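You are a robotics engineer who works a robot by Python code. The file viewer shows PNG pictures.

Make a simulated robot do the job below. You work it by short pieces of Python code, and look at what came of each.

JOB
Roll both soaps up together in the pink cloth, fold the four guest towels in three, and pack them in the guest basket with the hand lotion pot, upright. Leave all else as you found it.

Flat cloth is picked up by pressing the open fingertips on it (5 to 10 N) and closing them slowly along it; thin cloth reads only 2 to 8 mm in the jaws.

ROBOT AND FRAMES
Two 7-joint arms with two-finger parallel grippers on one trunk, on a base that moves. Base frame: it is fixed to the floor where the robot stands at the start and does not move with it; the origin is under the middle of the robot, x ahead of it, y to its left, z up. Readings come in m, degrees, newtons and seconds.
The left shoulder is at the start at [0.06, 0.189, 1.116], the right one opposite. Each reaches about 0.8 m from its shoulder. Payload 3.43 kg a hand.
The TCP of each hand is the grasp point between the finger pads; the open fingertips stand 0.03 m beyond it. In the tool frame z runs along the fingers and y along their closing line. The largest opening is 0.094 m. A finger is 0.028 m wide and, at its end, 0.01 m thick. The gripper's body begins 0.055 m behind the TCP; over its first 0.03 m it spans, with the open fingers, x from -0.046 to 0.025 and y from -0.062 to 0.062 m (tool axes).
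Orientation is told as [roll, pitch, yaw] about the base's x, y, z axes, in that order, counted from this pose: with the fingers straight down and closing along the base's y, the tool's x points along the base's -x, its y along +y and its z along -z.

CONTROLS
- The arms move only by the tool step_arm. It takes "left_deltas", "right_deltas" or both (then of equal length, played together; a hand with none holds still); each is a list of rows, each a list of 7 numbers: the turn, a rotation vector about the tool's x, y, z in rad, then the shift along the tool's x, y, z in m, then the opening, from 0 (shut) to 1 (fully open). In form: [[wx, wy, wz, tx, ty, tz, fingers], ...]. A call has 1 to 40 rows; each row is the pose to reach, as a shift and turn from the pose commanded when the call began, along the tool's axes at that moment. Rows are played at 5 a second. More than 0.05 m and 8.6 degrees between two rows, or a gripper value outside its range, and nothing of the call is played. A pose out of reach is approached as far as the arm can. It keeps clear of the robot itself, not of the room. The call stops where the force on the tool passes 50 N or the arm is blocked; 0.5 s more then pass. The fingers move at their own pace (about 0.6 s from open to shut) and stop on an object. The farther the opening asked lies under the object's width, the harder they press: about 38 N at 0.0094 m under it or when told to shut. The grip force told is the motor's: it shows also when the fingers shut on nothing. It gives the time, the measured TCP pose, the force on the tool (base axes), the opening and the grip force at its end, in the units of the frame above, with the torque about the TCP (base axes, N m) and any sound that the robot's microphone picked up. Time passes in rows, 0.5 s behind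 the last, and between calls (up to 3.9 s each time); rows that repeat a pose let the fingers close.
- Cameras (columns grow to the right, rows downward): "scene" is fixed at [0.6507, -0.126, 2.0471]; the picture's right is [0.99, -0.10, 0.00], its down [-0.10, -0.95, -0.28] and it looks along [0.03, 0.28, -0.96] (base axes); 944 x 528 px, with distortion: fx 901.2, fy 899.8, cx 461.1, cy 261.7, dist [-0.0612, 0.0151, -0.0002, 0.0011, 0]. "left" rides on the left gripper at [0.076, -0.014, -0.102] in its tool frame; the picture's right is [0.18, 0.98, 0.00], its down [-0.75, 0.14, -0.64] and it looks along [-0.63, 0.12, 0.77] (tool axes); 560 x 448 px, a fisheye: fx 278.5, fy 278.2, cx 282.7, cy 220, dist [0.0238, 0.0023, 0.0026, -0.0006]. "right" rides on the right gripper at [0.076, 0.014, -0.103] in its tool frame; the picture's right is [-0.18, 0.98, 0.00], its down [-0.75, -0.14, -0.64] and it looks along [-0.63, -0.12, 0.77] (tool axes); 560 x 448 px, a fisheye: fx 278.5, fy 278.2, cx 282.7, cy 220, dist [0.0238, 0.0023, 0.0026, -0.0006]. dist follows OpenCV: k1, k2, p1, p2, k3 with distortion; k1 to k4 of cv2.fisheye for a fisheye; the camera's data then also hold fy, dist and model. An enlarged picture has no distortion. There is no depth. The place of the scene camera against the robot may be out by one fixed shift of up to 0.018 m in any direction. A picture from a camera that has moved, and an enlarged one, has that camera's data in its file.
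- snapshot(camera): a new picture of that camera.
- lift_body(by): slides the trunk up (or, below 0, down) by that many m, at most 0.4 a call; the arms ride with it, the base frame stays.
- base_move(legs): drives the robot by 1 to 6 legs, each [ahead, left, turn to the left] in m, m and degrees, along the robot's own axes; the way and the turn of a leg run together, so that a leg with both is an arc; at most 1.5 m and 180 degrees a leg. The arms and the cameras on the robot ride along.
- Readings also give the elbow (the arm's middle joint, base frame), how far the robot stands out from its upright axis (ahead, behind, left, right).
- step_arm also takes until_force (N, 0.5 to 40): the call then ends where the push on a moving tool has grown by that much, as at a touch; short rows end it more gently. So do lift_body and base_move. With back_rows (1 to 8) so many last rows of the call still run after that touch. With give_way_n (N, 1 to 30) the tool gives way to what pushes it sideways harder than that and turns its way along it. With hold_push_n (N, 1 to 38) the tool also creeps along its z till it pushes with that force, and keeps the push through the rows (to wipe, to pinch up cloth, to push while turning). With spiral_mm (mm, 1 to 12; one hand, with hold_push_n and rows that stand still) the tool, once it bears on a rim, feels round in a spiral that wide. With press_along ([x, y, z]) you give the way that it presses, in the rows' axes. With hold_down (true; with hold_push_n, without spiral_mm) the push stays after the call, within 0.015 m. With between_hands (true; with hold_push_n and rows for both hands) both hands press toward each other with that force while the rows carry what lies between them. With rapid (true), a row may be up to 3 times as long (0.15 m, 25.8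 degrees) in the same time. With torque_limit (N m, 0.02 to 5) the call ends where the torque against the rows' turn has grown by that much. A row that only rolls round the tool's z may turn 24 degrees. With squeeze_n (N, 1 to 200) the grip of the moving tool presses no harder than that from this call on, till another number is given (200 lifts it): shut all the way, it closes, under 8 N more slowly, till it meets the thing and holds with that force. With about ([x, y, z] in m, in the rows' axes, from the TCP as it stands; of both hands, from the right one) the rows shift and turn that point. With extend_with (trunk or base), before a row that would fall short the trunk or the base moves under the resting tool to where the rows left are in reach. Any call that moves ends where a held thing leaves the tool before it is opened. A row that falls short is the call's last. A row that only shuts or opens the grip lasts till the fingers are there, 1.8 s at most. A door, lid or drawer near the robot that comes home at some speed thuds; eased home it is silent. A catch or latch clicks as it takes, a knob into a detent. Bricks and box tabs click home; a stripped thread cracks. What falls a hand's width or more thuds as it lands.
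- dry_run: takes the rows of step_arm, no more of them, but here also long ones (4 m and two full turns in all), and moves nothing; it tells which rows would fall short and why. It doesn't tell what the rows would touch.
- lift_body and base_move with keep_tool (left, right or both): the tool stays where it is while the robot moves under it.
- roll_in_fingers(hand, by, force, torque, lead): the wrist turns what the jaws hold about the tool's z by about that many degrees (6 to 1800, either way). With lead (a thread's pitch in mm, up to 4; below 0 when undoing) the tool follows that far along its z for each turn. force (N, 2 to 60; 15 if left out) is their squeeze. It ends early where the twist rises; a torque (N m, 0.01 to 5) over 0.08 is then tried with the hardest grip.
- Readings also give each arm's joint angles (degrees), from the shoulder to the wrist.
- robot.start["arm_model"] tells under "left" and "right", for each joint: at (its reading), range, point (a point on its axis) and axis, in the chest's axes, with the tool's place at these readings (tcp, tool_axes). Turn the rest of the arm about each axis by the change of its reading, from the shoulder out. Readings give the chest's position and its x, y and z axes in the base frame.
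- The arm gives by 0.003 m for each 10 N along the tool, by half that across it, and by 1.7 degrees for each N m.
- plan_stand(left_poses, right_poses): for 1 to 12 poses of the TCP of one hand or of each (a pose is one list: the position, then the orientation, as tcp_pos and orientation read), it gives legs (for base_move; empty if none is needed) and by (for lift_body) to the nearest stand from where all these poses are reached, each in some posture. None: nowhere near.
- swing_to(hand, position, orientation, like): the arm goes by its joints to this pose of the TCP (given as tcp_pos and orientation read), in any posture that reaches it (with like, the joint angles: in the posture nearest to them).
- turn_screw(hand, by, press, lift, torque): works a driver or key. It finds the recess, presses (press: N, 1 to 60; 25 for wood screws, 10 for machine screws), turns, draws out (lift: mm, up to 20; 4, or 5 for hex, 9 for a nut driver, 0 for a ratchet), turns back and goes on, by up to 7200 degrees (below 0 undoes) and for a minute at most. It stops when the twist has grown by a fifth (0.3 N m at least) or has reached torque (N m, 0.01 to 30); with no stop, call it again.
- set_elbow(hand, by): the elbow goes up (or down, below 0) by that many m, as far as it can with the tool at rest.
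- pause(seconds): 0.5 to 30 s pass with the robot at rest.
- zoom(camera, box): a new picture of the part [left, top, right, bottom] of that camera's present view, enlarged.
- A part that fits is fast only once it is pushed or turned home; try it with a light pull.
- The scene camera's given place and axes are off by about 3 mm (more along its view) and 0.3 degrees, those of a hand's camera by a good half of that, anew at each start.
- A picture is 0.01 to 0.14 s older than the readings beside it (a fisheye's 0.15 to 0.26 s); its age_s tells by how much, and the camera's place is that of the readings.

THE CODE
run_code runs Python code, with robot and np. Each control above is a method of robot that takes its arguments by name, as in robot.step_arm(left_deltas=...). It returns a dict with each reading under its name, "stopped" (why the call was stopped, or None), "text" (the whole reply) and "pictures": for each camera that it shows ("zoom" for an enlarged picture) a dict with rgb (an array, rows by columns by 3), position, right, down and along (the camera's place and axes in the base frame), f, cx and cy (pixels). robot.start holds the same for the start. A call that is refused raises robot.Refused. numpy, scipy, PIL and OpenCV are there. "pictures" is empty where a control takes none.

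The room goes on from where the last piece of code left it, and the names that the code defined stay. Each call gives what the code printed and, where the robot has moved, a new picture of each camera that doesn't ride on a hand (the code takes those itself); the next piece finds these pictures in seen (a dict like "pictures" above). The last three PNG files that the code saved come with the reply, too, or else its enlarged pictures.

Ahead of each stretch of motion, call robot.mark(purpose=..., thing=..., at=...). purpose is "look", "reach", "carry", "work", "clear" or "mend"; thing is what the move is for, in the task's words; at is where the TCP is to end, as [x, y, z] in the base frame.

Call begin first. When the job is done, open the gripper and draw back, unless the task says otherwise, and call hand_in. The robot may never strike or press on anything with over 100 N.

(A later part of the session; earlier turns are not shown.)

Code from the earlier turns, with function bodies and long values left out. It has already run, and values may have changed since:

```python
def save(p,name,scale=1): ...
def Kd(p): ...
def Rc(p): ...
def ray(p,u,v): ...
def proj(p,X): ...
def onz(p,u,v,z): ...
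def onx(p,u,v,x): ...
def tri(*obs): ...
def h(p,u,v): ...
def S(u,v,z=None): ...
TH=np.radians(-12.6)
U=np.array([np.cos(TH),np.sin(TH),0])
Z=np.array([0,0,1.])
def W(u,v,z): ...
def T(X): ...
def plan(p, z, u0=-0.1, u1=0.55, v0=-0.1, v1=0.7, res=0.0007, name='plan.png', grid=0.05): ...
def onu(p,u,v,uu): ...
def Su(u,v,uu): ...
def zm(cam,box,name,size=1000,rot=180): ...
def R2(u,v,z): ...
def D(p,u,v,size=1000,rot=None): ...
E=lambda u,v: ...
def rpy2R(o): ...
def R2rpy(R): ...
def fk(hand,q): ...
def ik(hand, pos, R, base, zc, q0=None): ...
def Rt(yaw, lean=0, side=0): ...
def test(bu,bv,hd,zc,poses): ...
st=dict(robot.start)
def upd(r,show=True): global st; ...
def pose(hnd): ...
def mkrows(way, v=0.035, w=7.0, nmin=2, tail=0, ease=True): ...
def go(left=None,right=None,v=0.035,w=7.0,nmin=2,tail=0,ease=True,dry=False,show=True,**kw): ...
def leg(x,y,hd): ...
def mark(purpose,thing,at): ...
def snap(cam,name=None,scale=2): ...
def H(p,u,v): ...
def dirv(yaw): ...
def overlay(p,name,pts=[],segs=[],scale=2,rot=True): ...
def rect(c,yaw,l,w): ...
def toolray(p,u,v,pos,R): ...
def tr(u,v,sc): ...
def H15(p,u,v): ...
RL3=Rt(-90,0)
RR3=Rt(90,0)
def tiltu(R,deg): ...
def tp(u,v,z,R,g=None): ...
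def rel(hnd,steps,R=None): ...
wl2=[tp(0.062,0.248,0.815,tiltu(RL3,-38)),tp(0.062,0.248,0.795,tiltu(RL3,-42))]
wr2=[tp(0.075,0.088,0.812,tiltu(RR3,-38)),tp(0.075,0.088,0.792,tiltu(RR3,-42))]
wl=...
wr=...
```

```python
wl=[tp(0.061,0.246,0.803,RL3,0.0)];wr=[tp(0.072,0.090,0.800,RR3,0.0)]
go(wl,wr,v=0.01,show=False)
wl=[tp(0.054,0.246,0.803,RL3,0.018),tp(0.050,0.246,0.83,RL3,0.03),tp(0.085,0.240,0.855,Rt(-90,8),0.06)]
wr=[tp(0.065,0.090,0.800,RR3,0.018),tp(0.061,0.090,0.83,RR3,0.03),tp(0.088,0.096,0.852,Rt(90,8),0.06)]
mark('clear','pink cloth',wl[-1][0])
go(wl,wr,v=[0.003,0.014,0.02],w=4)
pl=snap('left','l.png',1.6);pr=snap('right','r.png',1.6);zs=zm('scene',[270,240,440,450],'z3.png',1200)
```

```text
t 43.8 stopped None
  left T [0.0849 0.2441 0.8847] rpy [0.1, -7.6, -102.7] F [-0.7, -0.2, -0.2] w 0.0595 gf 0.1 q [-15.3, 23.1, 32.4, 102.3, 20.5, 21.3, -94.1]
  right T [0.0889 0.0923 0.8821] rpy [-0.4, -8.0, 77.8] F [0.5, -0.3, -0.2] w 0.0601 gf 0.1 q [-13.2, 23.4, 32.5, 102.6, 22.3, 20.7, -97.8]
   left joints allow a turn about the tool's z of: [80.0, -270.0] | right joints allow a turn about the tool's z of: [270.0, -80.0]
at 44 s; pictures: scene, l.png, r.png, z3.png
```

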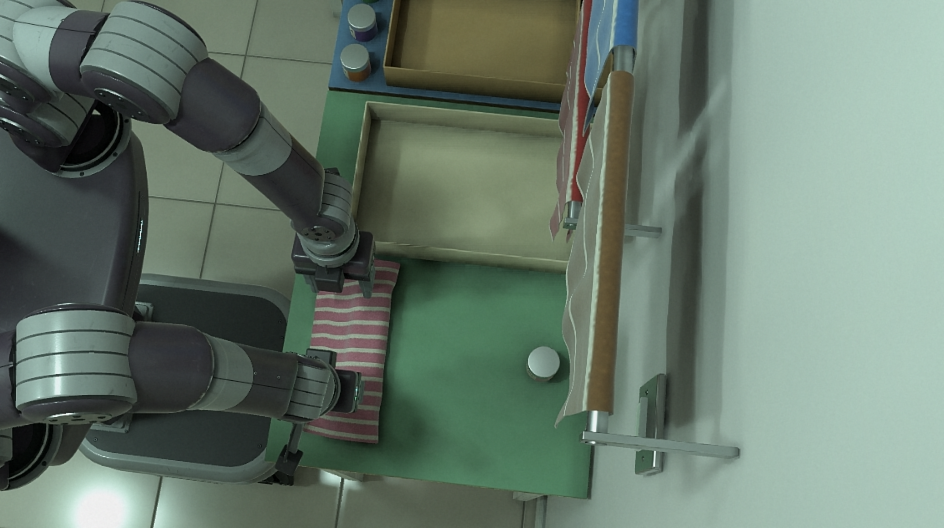

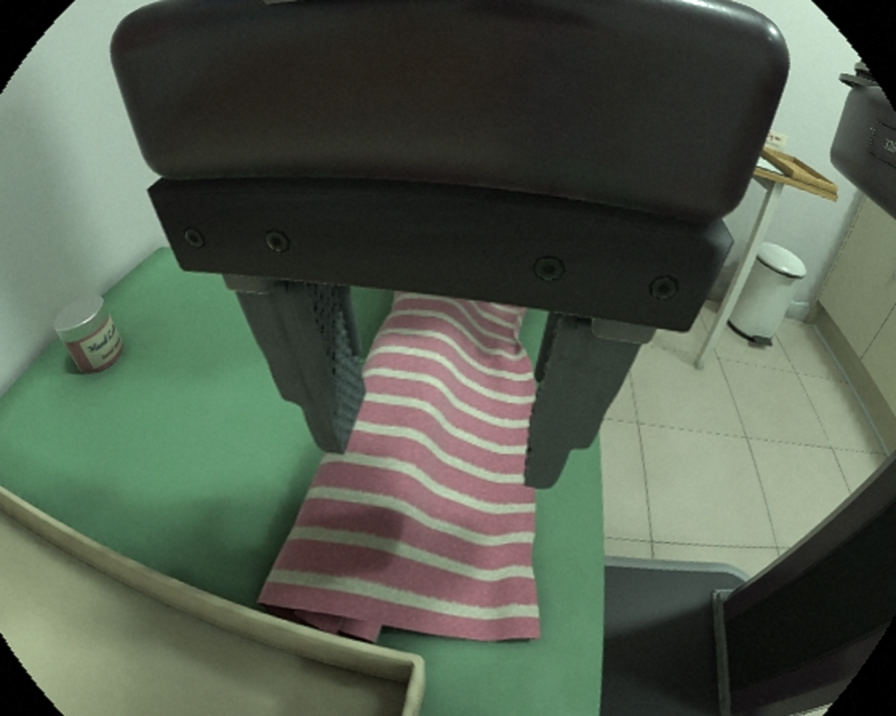

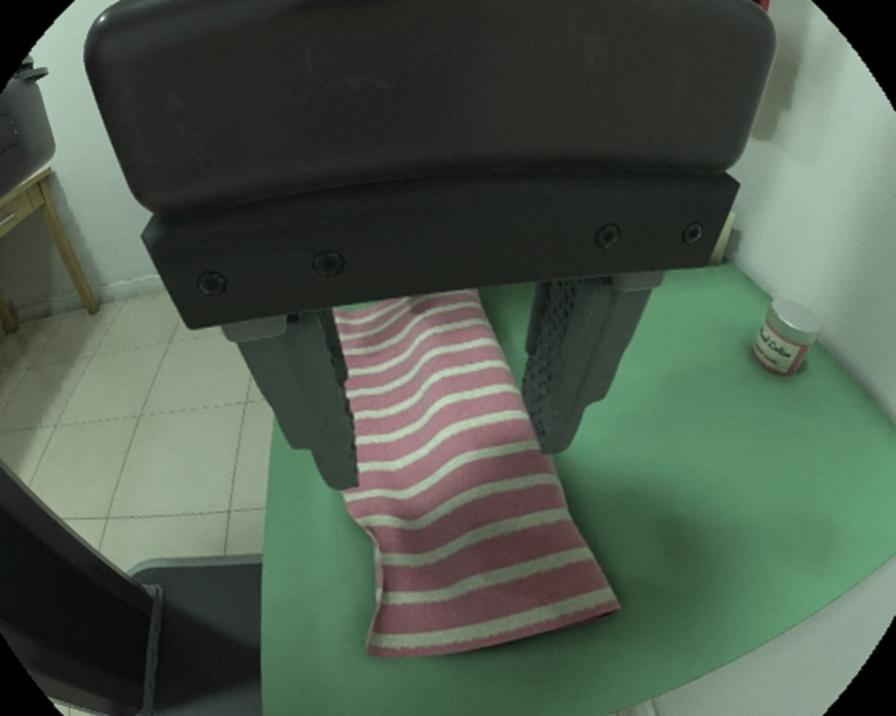

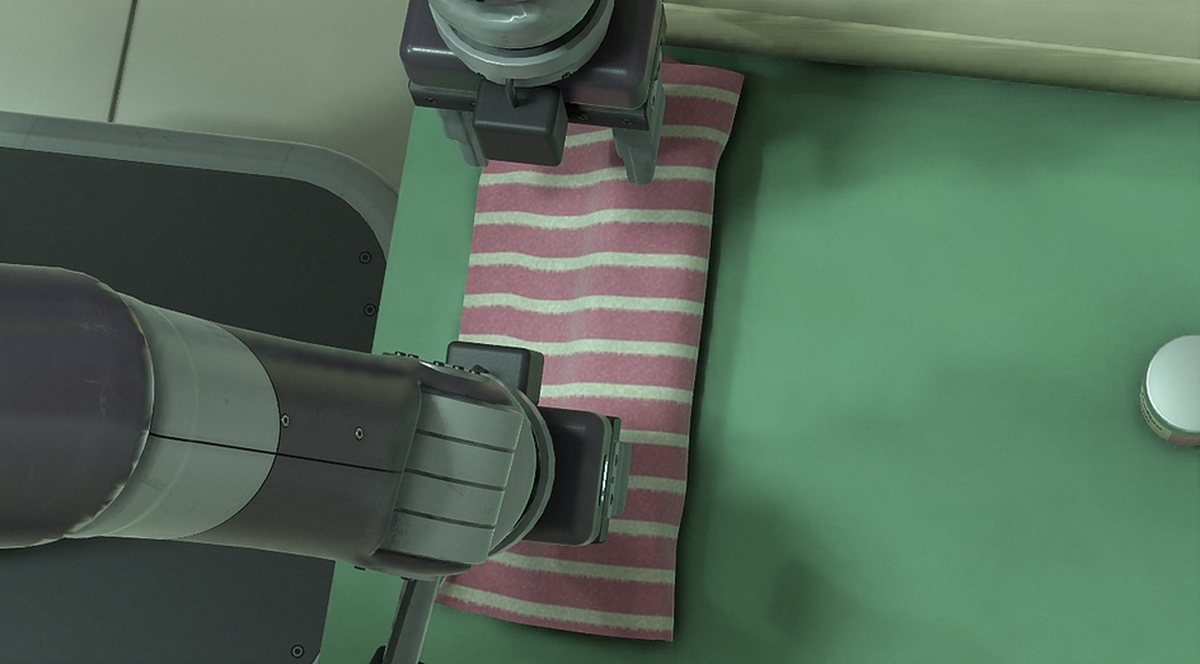

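```python
for q in ((713,200),(703,300),(690,400),(684,520)): print('far side',T(onz(*D(zs,*q,1200),0.795)))
for q in ((478,200),(465,300),(440,595)): print('tail',T(onz(*D(zs,*q,1200),0.775)))
for q in ((744,75),(673,640)): print('ends',T(onz(*D(zs,*q,1200),0.785)))
def H16(p,u,v): return (p,559-((u+.5)/1.6-.5),447-((v+.5)/1.6-.5))
print('L far top',T(onz(*H16(pl,355,430),0.808)),T(onz(*H16(pl,365,375),0.808)),'R far top',T(onz(*H16(pr,527,415),0.805)),T(onz(*H16(pr,555,475),0.805)))
RL2=Rt(-90,20);RR2=Rt(90,20)
wl=[(W(0.118,0.232,0.858),Rt(-90,18),0.068),(W(0.120,0.2255,0.836),RL2,0.068),(W(0.120,0.2235,0.8205),RL2,0.066)]
wr=[(W(0.116,0.106,0.855),Rt(90,18),0.068),(W(0.118,0.1125,0.833),RR2,0.068),(W(0.118,0.1145,0.8175),RR2,0.066)]
r=go(wl,wr,dry=True,v=[0.02,0.015,0.008])
```

```text
far side [0.1466 0.2381 0.795 ]
far side [0.1486 0.1917 0.795 ]
far side [0.1493 0.1461 0.795 ]
far side [0.1543 0.0931 0.795 ]
tail [0.0366 0.2299 0.775 ]
tail [0.0384 0.1827 0.775 ]
tail [0.0494 0.0498 0.775 ]
ends [0.1514 0.3012 0.785 ]
ends [0.156  0.0418 0.785 ]
L far top [0.1326 0.2078 0.808 ] [0.1393 0.17   0.808 ] R far top [0.1392 0.14   0.805 ] [0.1409 0.1022 0.805 ]
8 rows; every row is in reach
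at 44 s; pictures: scene
```

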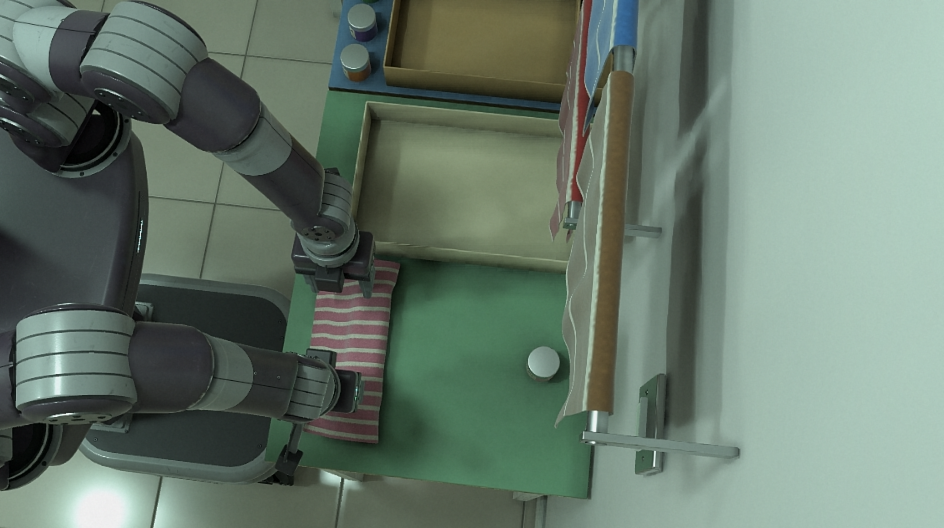

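```python
wl=[(W(0.120,0.232,0.860),Rt(-90,18),0.07),(W(0.124,0.2255,0.838),RL2,0.07),(W(0.124,0.2235,0.8205),RL2,0.068)]
wr=[(W(0.120,0.106,0.857),Rt(90,18),0.07),(W(0.124,0.1125,0.835),RR2,0.07),(W(0.124,0.1145,0.8175),RR2,0.068)]
mark('reach','soaps in the pink cloth',wl[-1][0])
go(wl,wr,v=[0.02,0.015,0.008])
if max(abs(st['left_ft_force'][2]),abs(st['right_ft_force'][2]))<4:
    go([(None,None,0.0)],[(None,None,0.0)],nmin=1,tail=4,squeeze_n=15)
pl=snap('left','l.png',1.6);pr=snap('right','r.png',1.6)
```

```text
t 45.7 stopped None
  left T [0.124  0.2236 0.8208] rpy [-0.4, -20.0, -102.3] F [-0.4, 0.4, 0.0] w 0.0698 gf 0.1 q [-10.4, 33.1, 44.5, 80.8, 49.1, 26.5, -124.9]
  right T [0.124  0.1138 0.8173] rpy [0.3, -19.7, 77.0] F [1.2, -0.6, 0.3] w 0.067 gf 0.1 q [-9.1, 35.6, 40.1, 84.9, 51.6, 25.1, -128.6]
   left joints allow a turn about the tool's z of: [60.0, -310.0] | right joints allow a turn about the tool's z of: [310.0, -60.0]
t 48.7 stopped None
  left T [0.1237 0.2235 0.8213] rpy [-0.1, -20.0, -102.3] F [-0.7, 0.4, 0.9] w 0.0387 gf 13.5 q [-10.5, 32.8, 44.9, 80.8, 49.5, 26.2, -125.3]
  right T [0.1234 0.1136 0.818 ] rpy [0.3, -19.7, 77.1] F [1.2, -0.5, 2.5] w 0.0387 gf 14.4 q [-9.0, 35.5, 40.1, 84.9, 51.6, 25.2, -128.6]
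   left joints allow a turn about the tool's z of: [60.0, -310.0] | right joints allow a turn about the tool's z of: [310.0, -60.0]
at 49 s; pictures: scene, l.png, r.png
```

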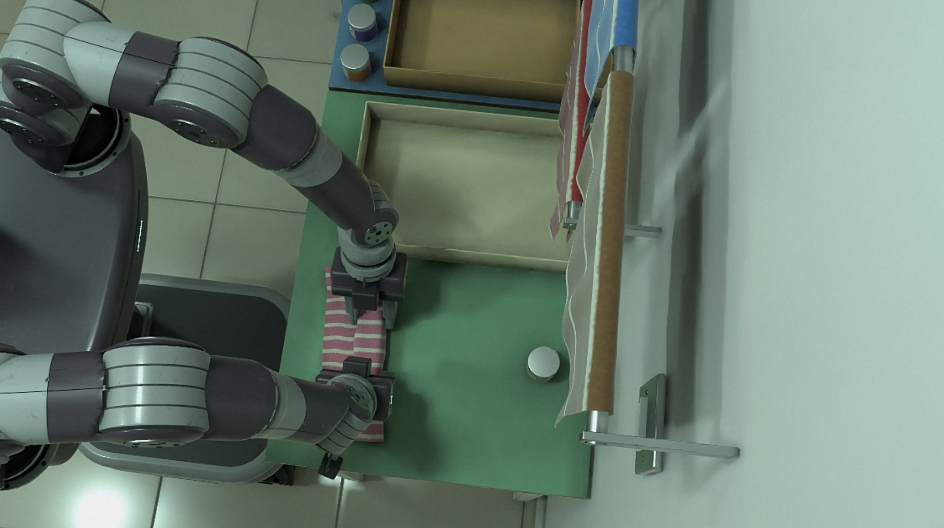

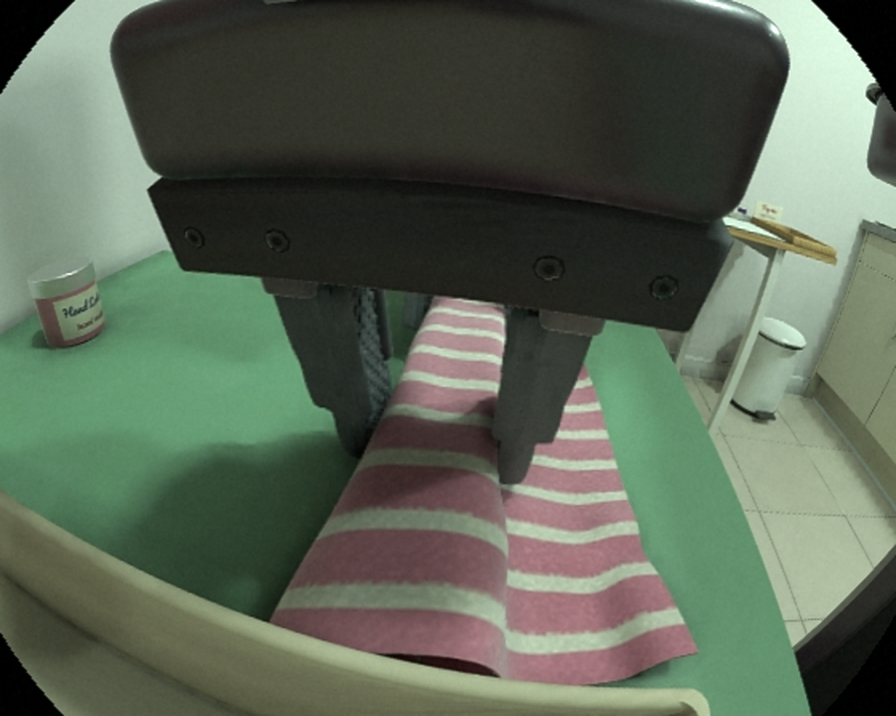

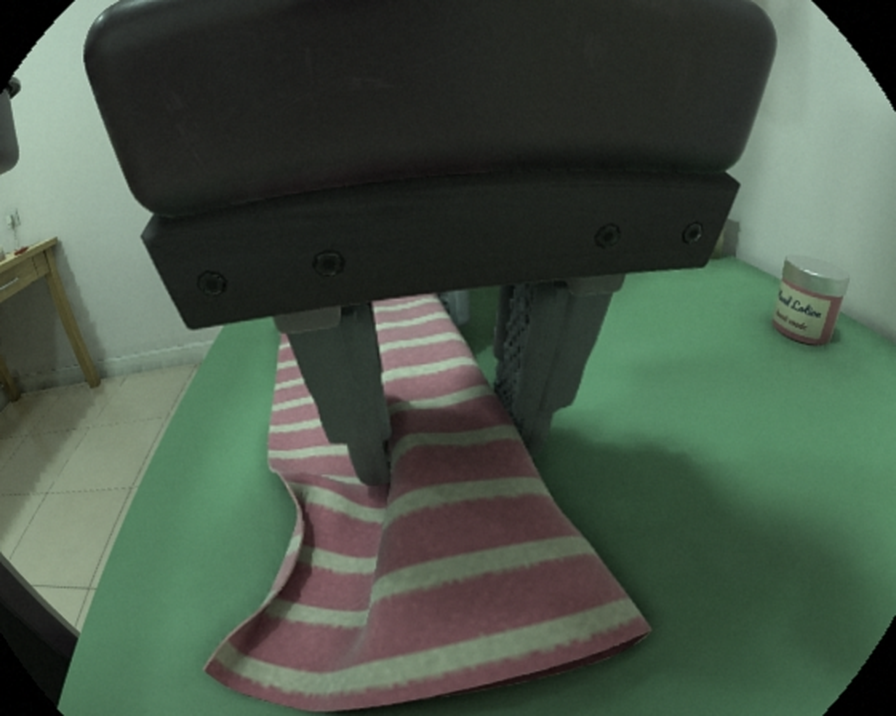

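```python
steps=[(0.008,0,0.03,None),(0.055,0,0.058,None)]
mark('work','pink cloth',rel('left',steps)[-1][0])
go(rel('left',steps),rel('right',steps),v=0.02)
pl=snap('left','l.png',1.6);pr=snap('right','r.png',1.6)
```

```text
t 50.3 stopped None
  left T [0.1786 0.2241 0.879 ] rpy [-0.1, -20.0, -102.3] F [-0.8, 0.4, -1.2] w 0.0384 gf 12.4 q [-9.1, 35.4, 32.7, 77.5, 34.7, 36.3, -109.5]
  right T [0.1783 0.1138 0.8753] rpy [0.3, -19.7, 77.0] F [1.3, -0.5, -0.6] w 0.0387 gf 13.1 q [-7.9, 37.9, 27.8, 81.7, 35.5, 35.0, -111.3]
   left joints allow a turn about the tool's z of: [70.0, -280.0] | right joints allow a turn about the tool's z of: [280.0, -60.0]
at 51 s; pictures: scene, l.png, r.png
```

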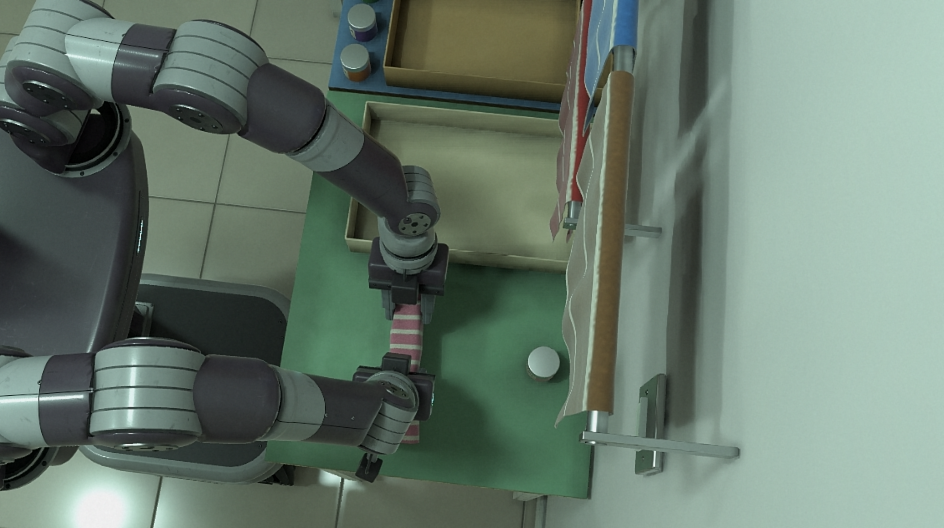

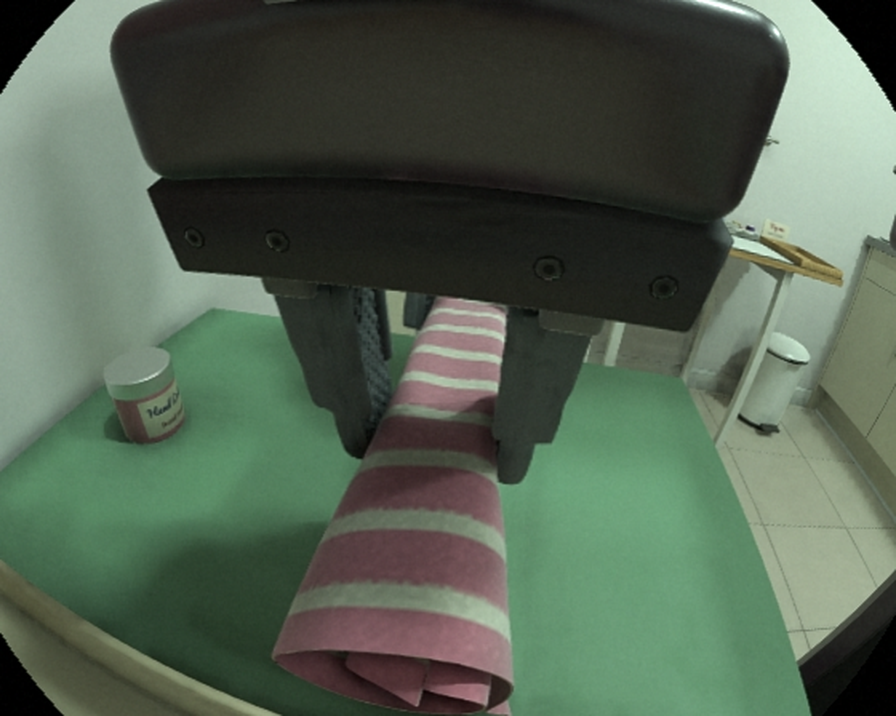

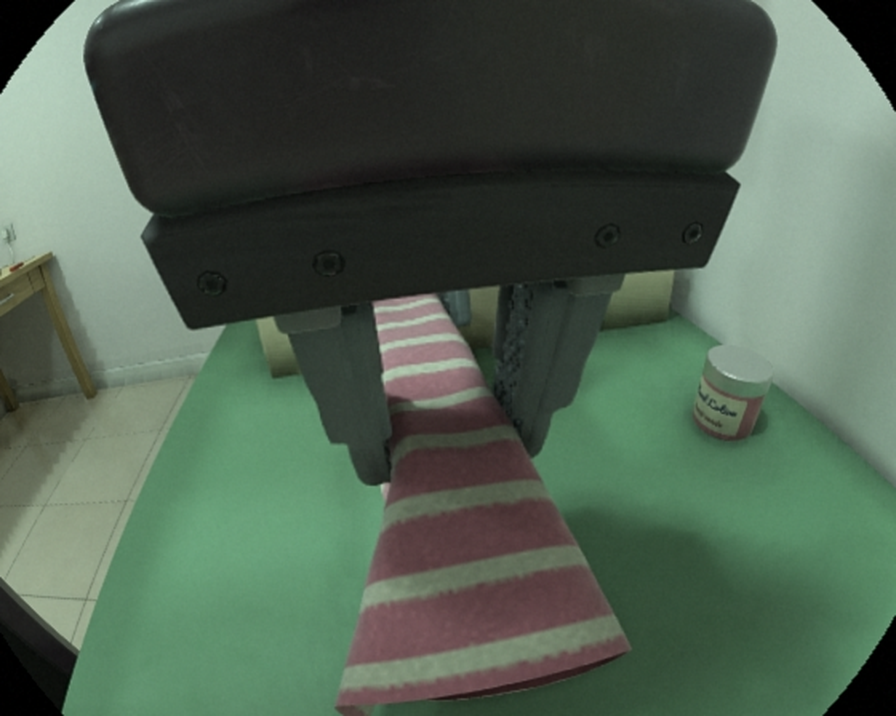

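```python
steps=[(-0.012,0,-0.016,None),(-0.035,0,-0.029,None),(-0.06,0,-0.046,None),(-0.07,0,-0.056,None)]
mark('work','pink cloth',rel('left',steps)[-1][0])
go(rel('left',steps),rel('right',steps),v=[0.012,0.012,0.012,0.007])
pl=snap('left','l.png',1.6);pr=snap('right','r.png',1.6)
```

```text
t 53.3 stopped None
  left T [0.1092 0.2235 0.823 ] rpy [-0.1, -20.0, -102.4] F [0.0, 0.3, 1.2] w 0.0384 gf 12.2 q [-10.9, 29.2, 48.4, 82.2, 52.0, 25.2, -127.7]
  right T [0.1089 0.1137 0.8204] rpy [0.2, -19.7, 77.1] F [1.7, -0.7, 1.3] w 0.0387 gf 13.1 q [-9.4, 31.8, 43.9, 86.2, 54.2, 24.2, -131.1]
   left joints allow a turn about the tool's z of: [60.0, -320.0] | right joints allow a turn about the tool's z of: [320.0, -60.0]
at 53 s; pictures: scene, l.png, r.png
```

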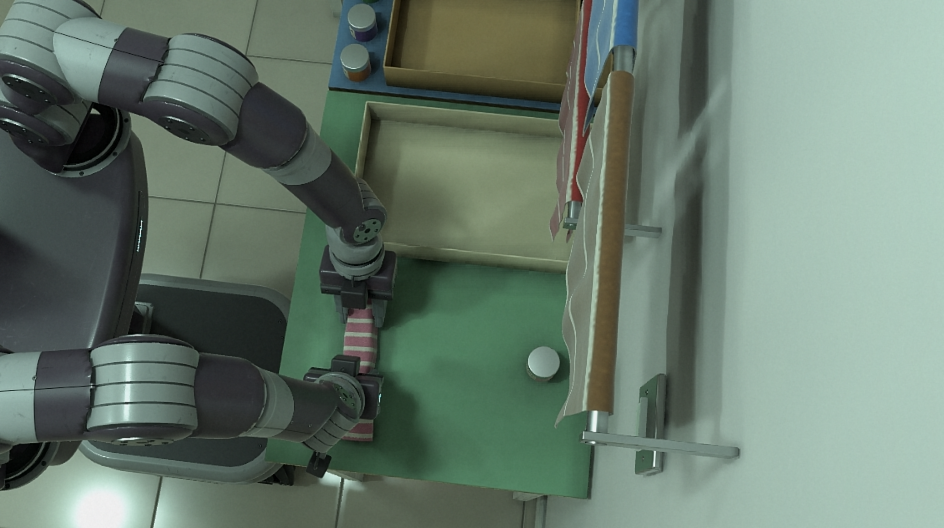

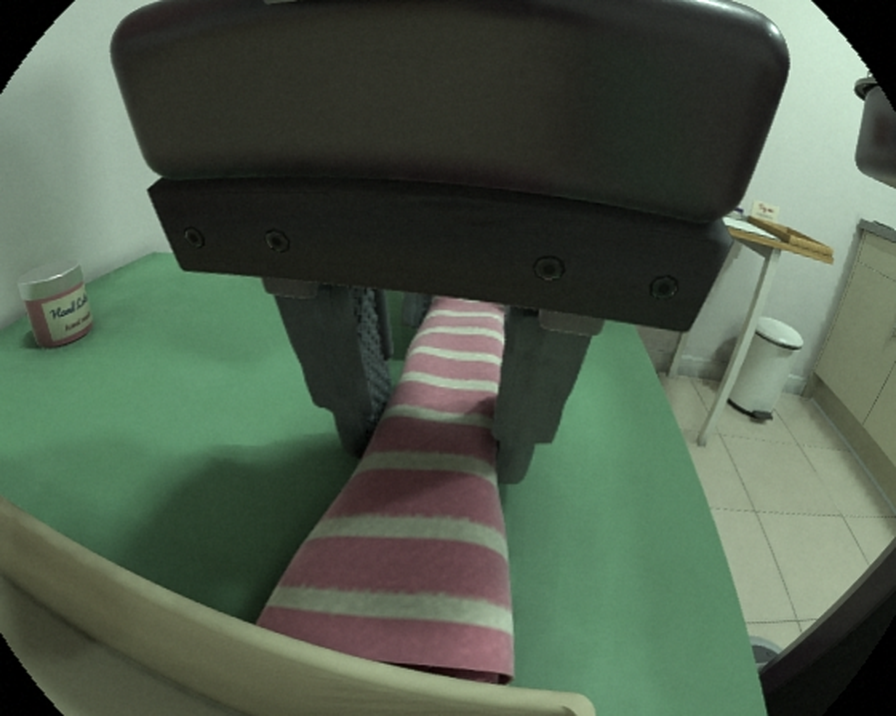

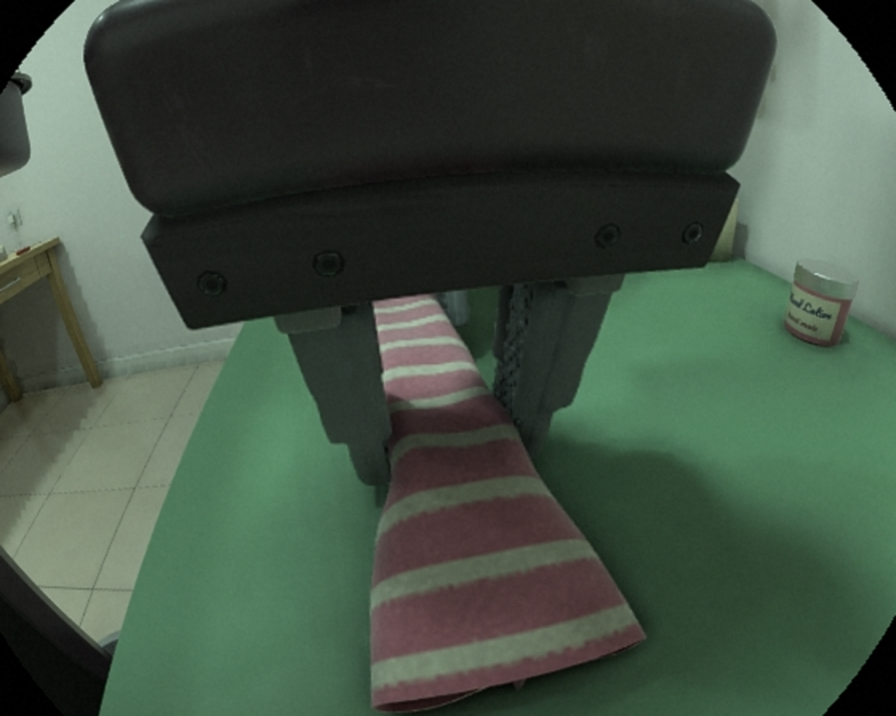

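```python
mark('clear','soap roll',pose('left')[0]+0.05*Z)
go(rel('left',[(0,0,0,0.056)]),rel('right',[(0,0,0,0.056)]),nmin=2,show=False)
wl=[(W(0.109,0.238,0.868),Rt(-88,20),0.056),(W(0.12,0.30,0.98),Rt(-45,25),0.08),(W(0.14,0.36,1.09),Rt(0,33),0.094)]
wr=[(W(0.109,0.099,0.865),Rt(88,20),0.056),(W(0.12,0.04,0.98),Rt(45,25),0.08),(W(0.14,-0.02,1.09),Rt(0,33),0.094)]
r=go(wl,wr,dry=True,v=[0.025,0.04,0.04],w=7.5)
if 'every row is in reach' in r['text']:
    go(wl,wr,v=[0.025,0.04,0.04],w=7.5)
    print(st['stands out'],st['left_elbow'],st['right_elbow'])
    pl=snap('left','l.png',1.6);pr=snap('right','r.png',1.6);zs=zm('scene',[270,240,440,450],'z3.png',1200)
```

```text
16 rows; every row is in reach
t 57.6 stopped None
  left T [0.1396 0.361  1.0904] rpy [-0.3, -33.1, -12.4] F [-1.8, -0.5, 0.6] w 0.0936 gf 0.1 q [-0.2, 4.4, 2.2, 129.1, 1.1, 11.2, -1.0]
  right T [ 0.1395 -0.0207  1.0898] rpy [0.4, -33.3, -12.8] F [-1.5, -0.8, -0.6] w 0.0933 gf 0.1 q [1.3, 6.9, -2.8, 132.4, 4.9, 10.2, -5.6]
   left joints allow a turn about the tool's z of: [170.0, -170.0] | right joints allow a turn about the tool's z of: [180.0, -170.0]
[0.48, 0.26, 0.26, 0.26] [0.2821, 0.3822, 1.4319] [0.2009, 0.0121, 1.434]
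at 58 s; pictures: scene, l.png, r.png, z3.png
```

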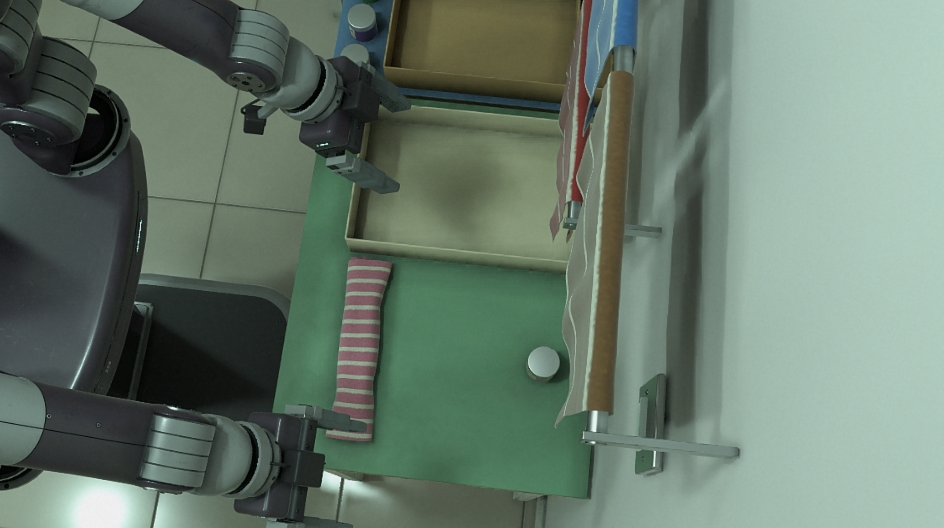

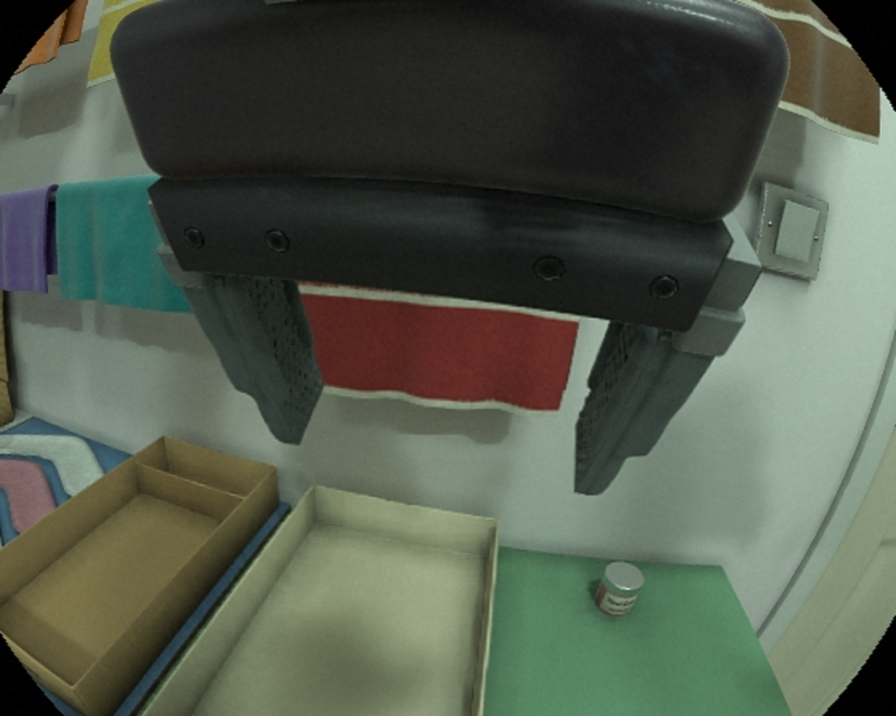

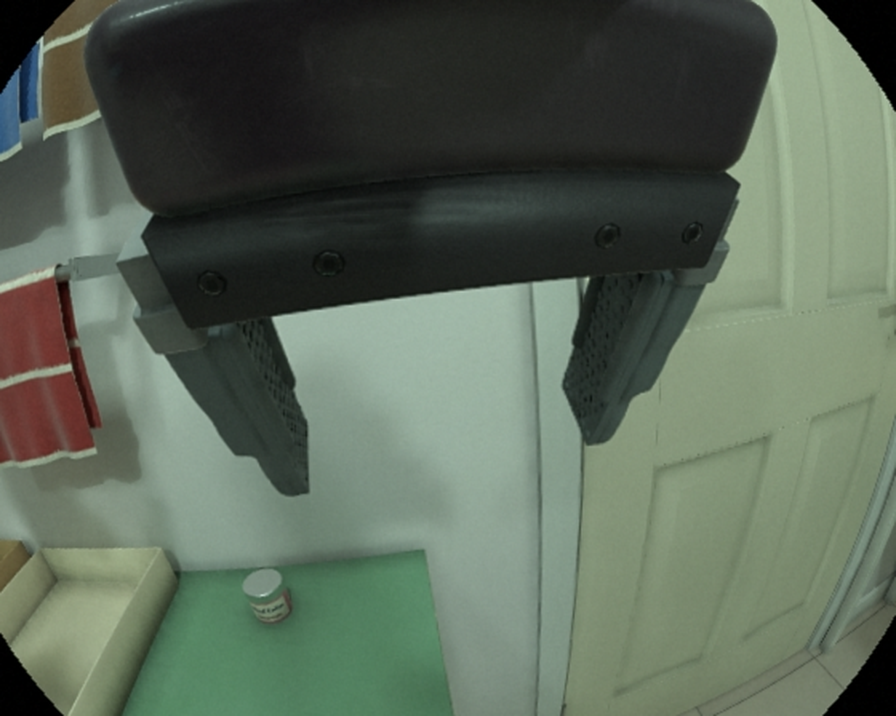

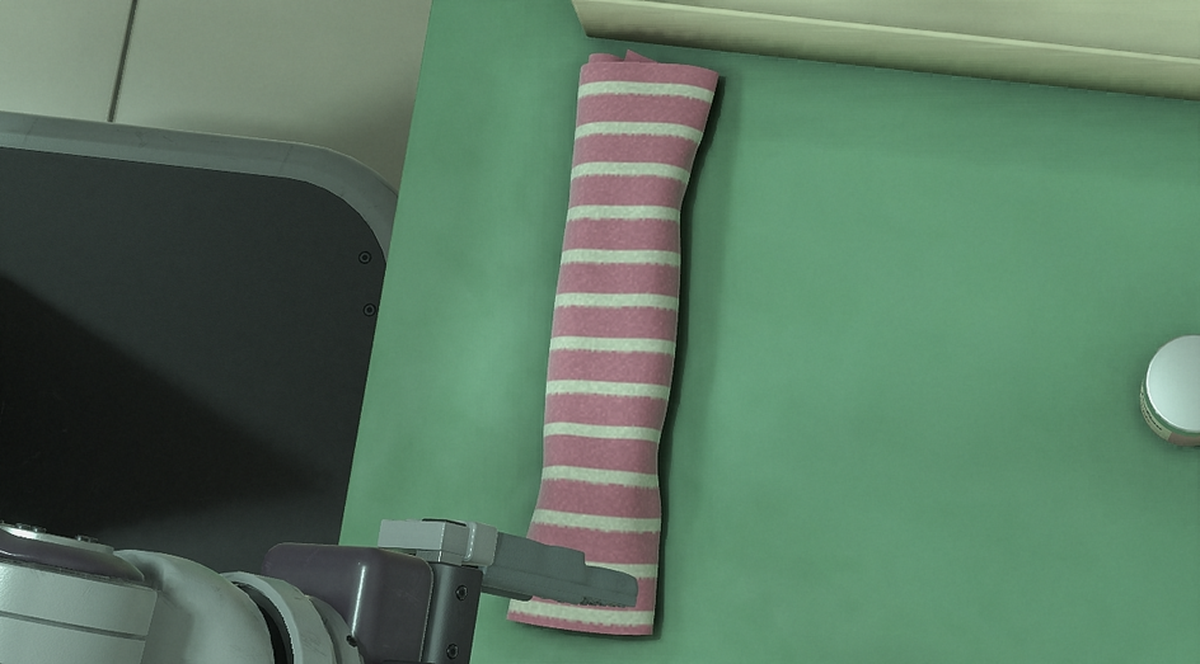

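```python
zm('left',[460,330,560,448],'z1.png')
zm('right',[470,140,560,440],'z2.png')
zm('left',[180,170,380,290],'z3.png')
```

```text
at 58 s; pictures: z1.png, z2.png, z3.png
```

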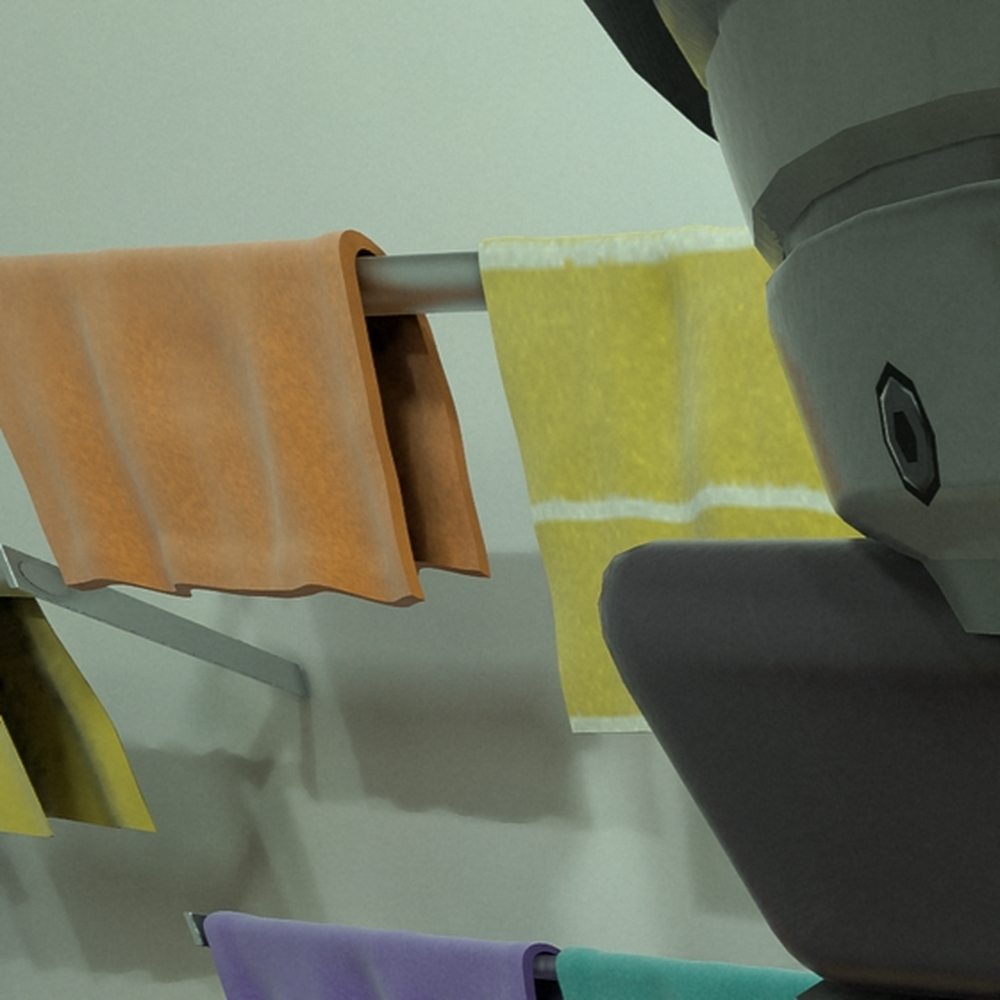

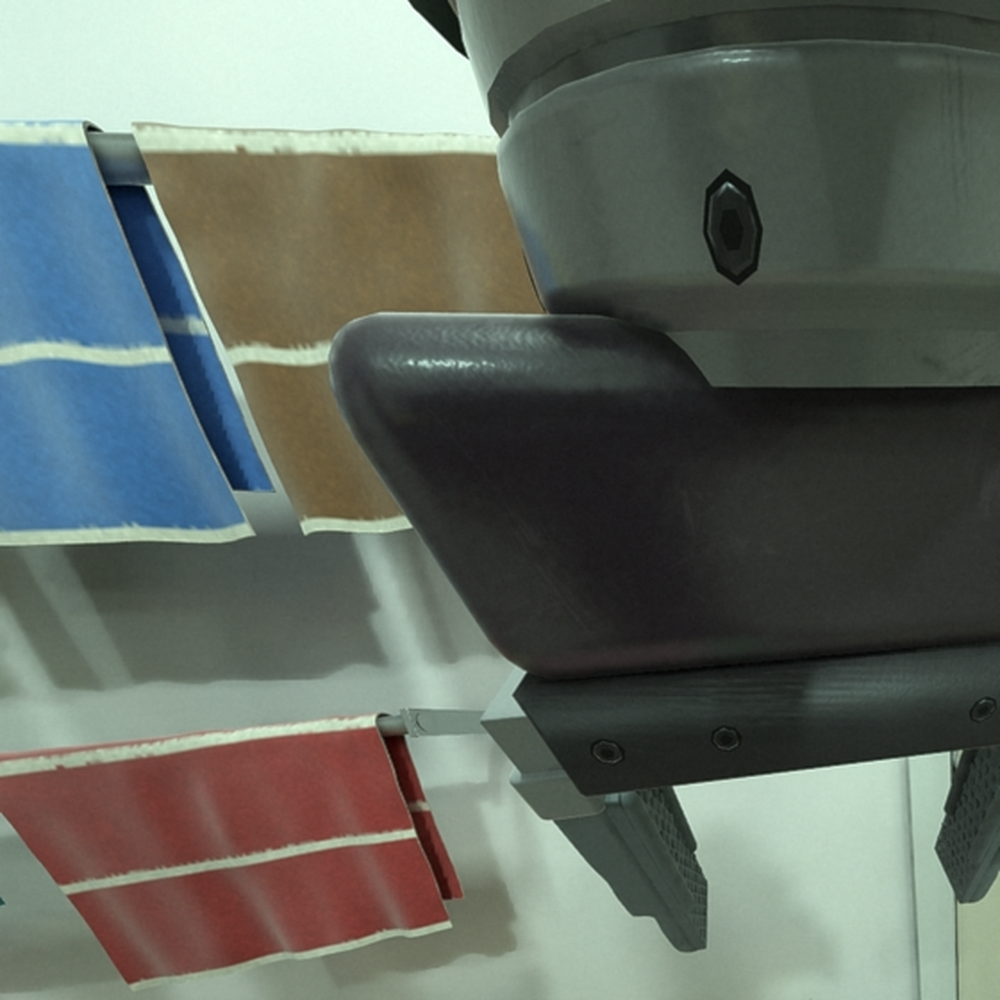

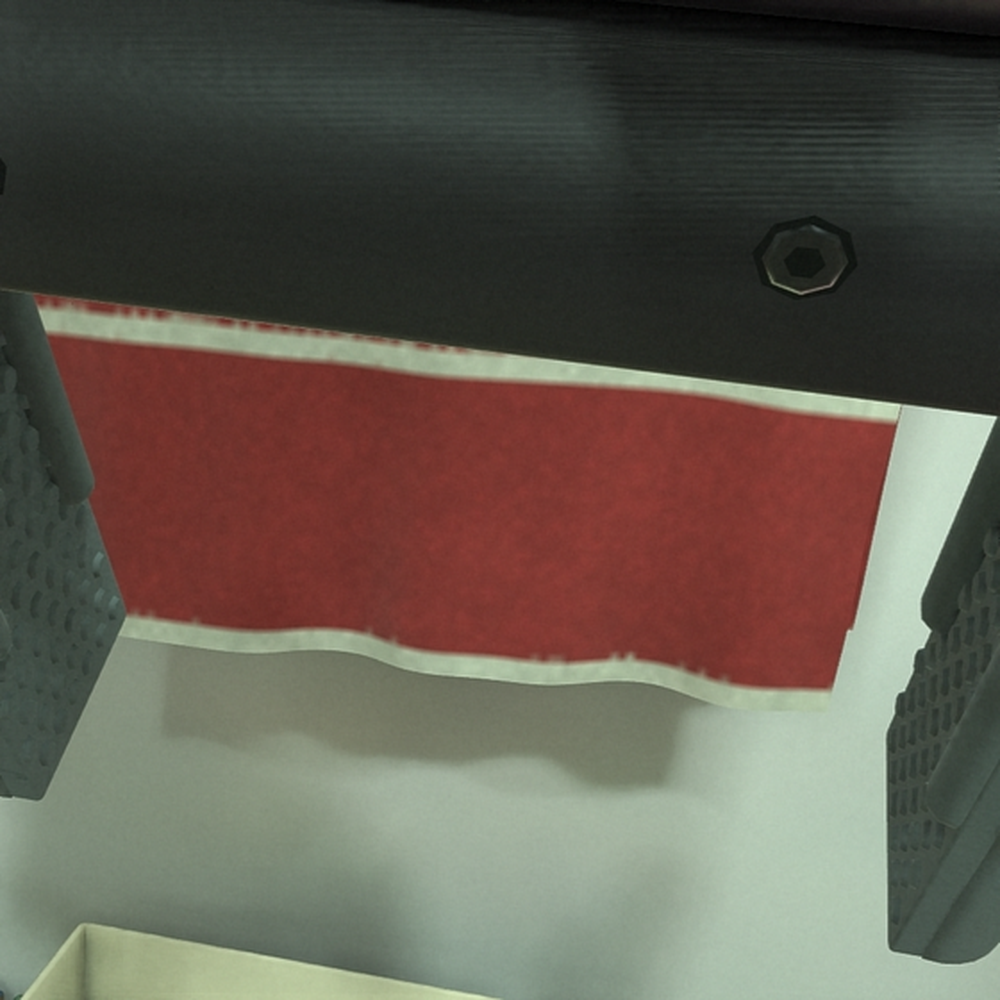

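```python
def drive(u,v,hd,**kw):
    b=W(u,v,0);L=leg(b[0],b[1],hd+np.degrees(TH));r=upd(robot.base_move(legs=[L],**kw));bs();return r
def bs():
    x,y,hd=st['robot x, y, heading'];print('base T',T([x,y,0])[:2],'hd',round((hd-np.degrees(TH)+180)%360-180,1),'chest z',st['chest position'][2])
mark('look','guest towels',W(-0.55,-0.45,1.09))
drive(-0.47,0.02,-105)
pl=snap('left','l.png');pr=snap('right','r.png')
```

```text
t 62.6 stopped None
  left T [-0.4048 -0.4634  1.0908] rpy [-0.2, -33.2, -117.4] F [0.2, 1.9, 0.9] w 0.0936 gf 0.1 q [-0.1, 4.4, 2.2, 129.1, 1.3, 11.1, -1.3]
  right T [-0.7748 -0.3641  1.0898] rpy [0.4, -33.4, -117.7] F [-0.4, 1.6, -0.6] w 0.0933 gf 0.0 q [1.4, 6.8, -2.7, 132.4, 5.3, 10.2, -6.0]
   cut short: leg 1
base T [-0.4754  0.021 ] hd -104.6 chest z 1.1199
at 63 s; pictures: scene, l.png, r.png
```

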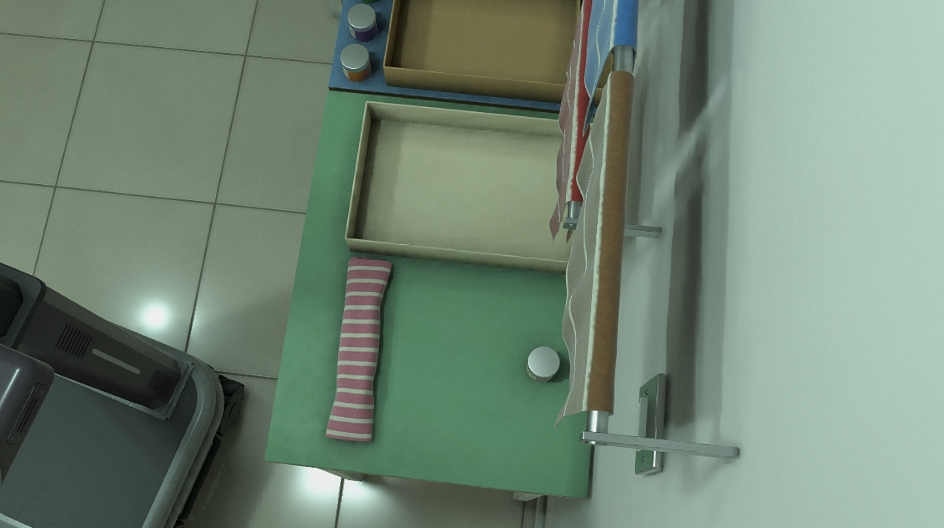

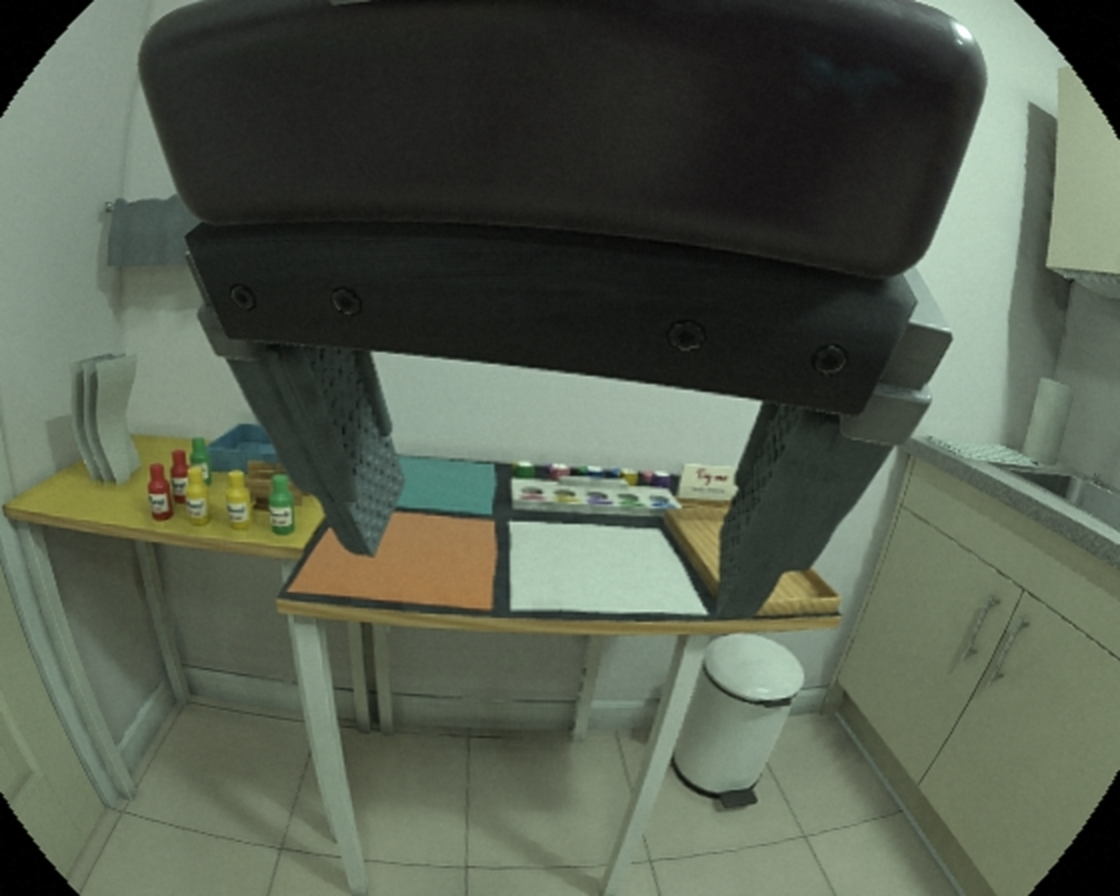

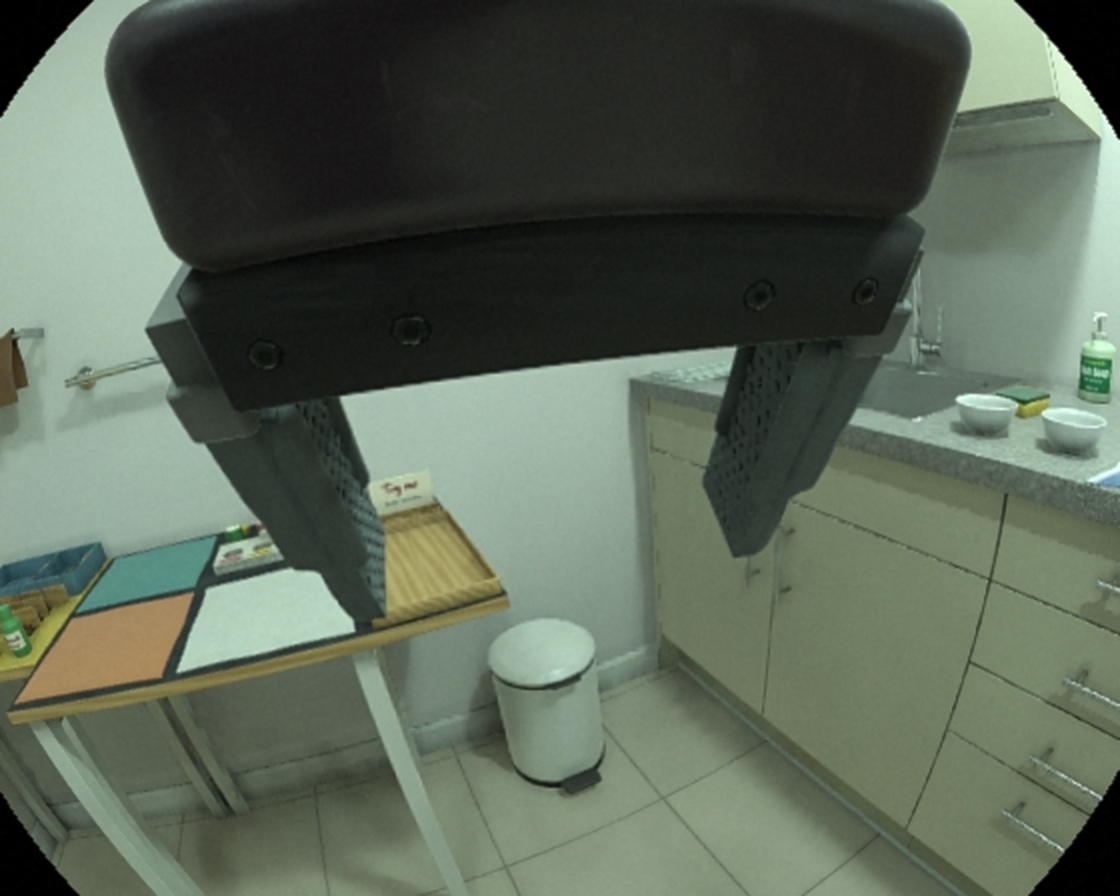

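```python
zm('left',[130,120,420,240],'z1.png',1200)
zm('left',[380,160,560,300],'z2.png')
zm('right',[0,170,80,300],'z3.png')
```

```text
at 63 s; pictures: z1.png, z2.png, z3.png
```

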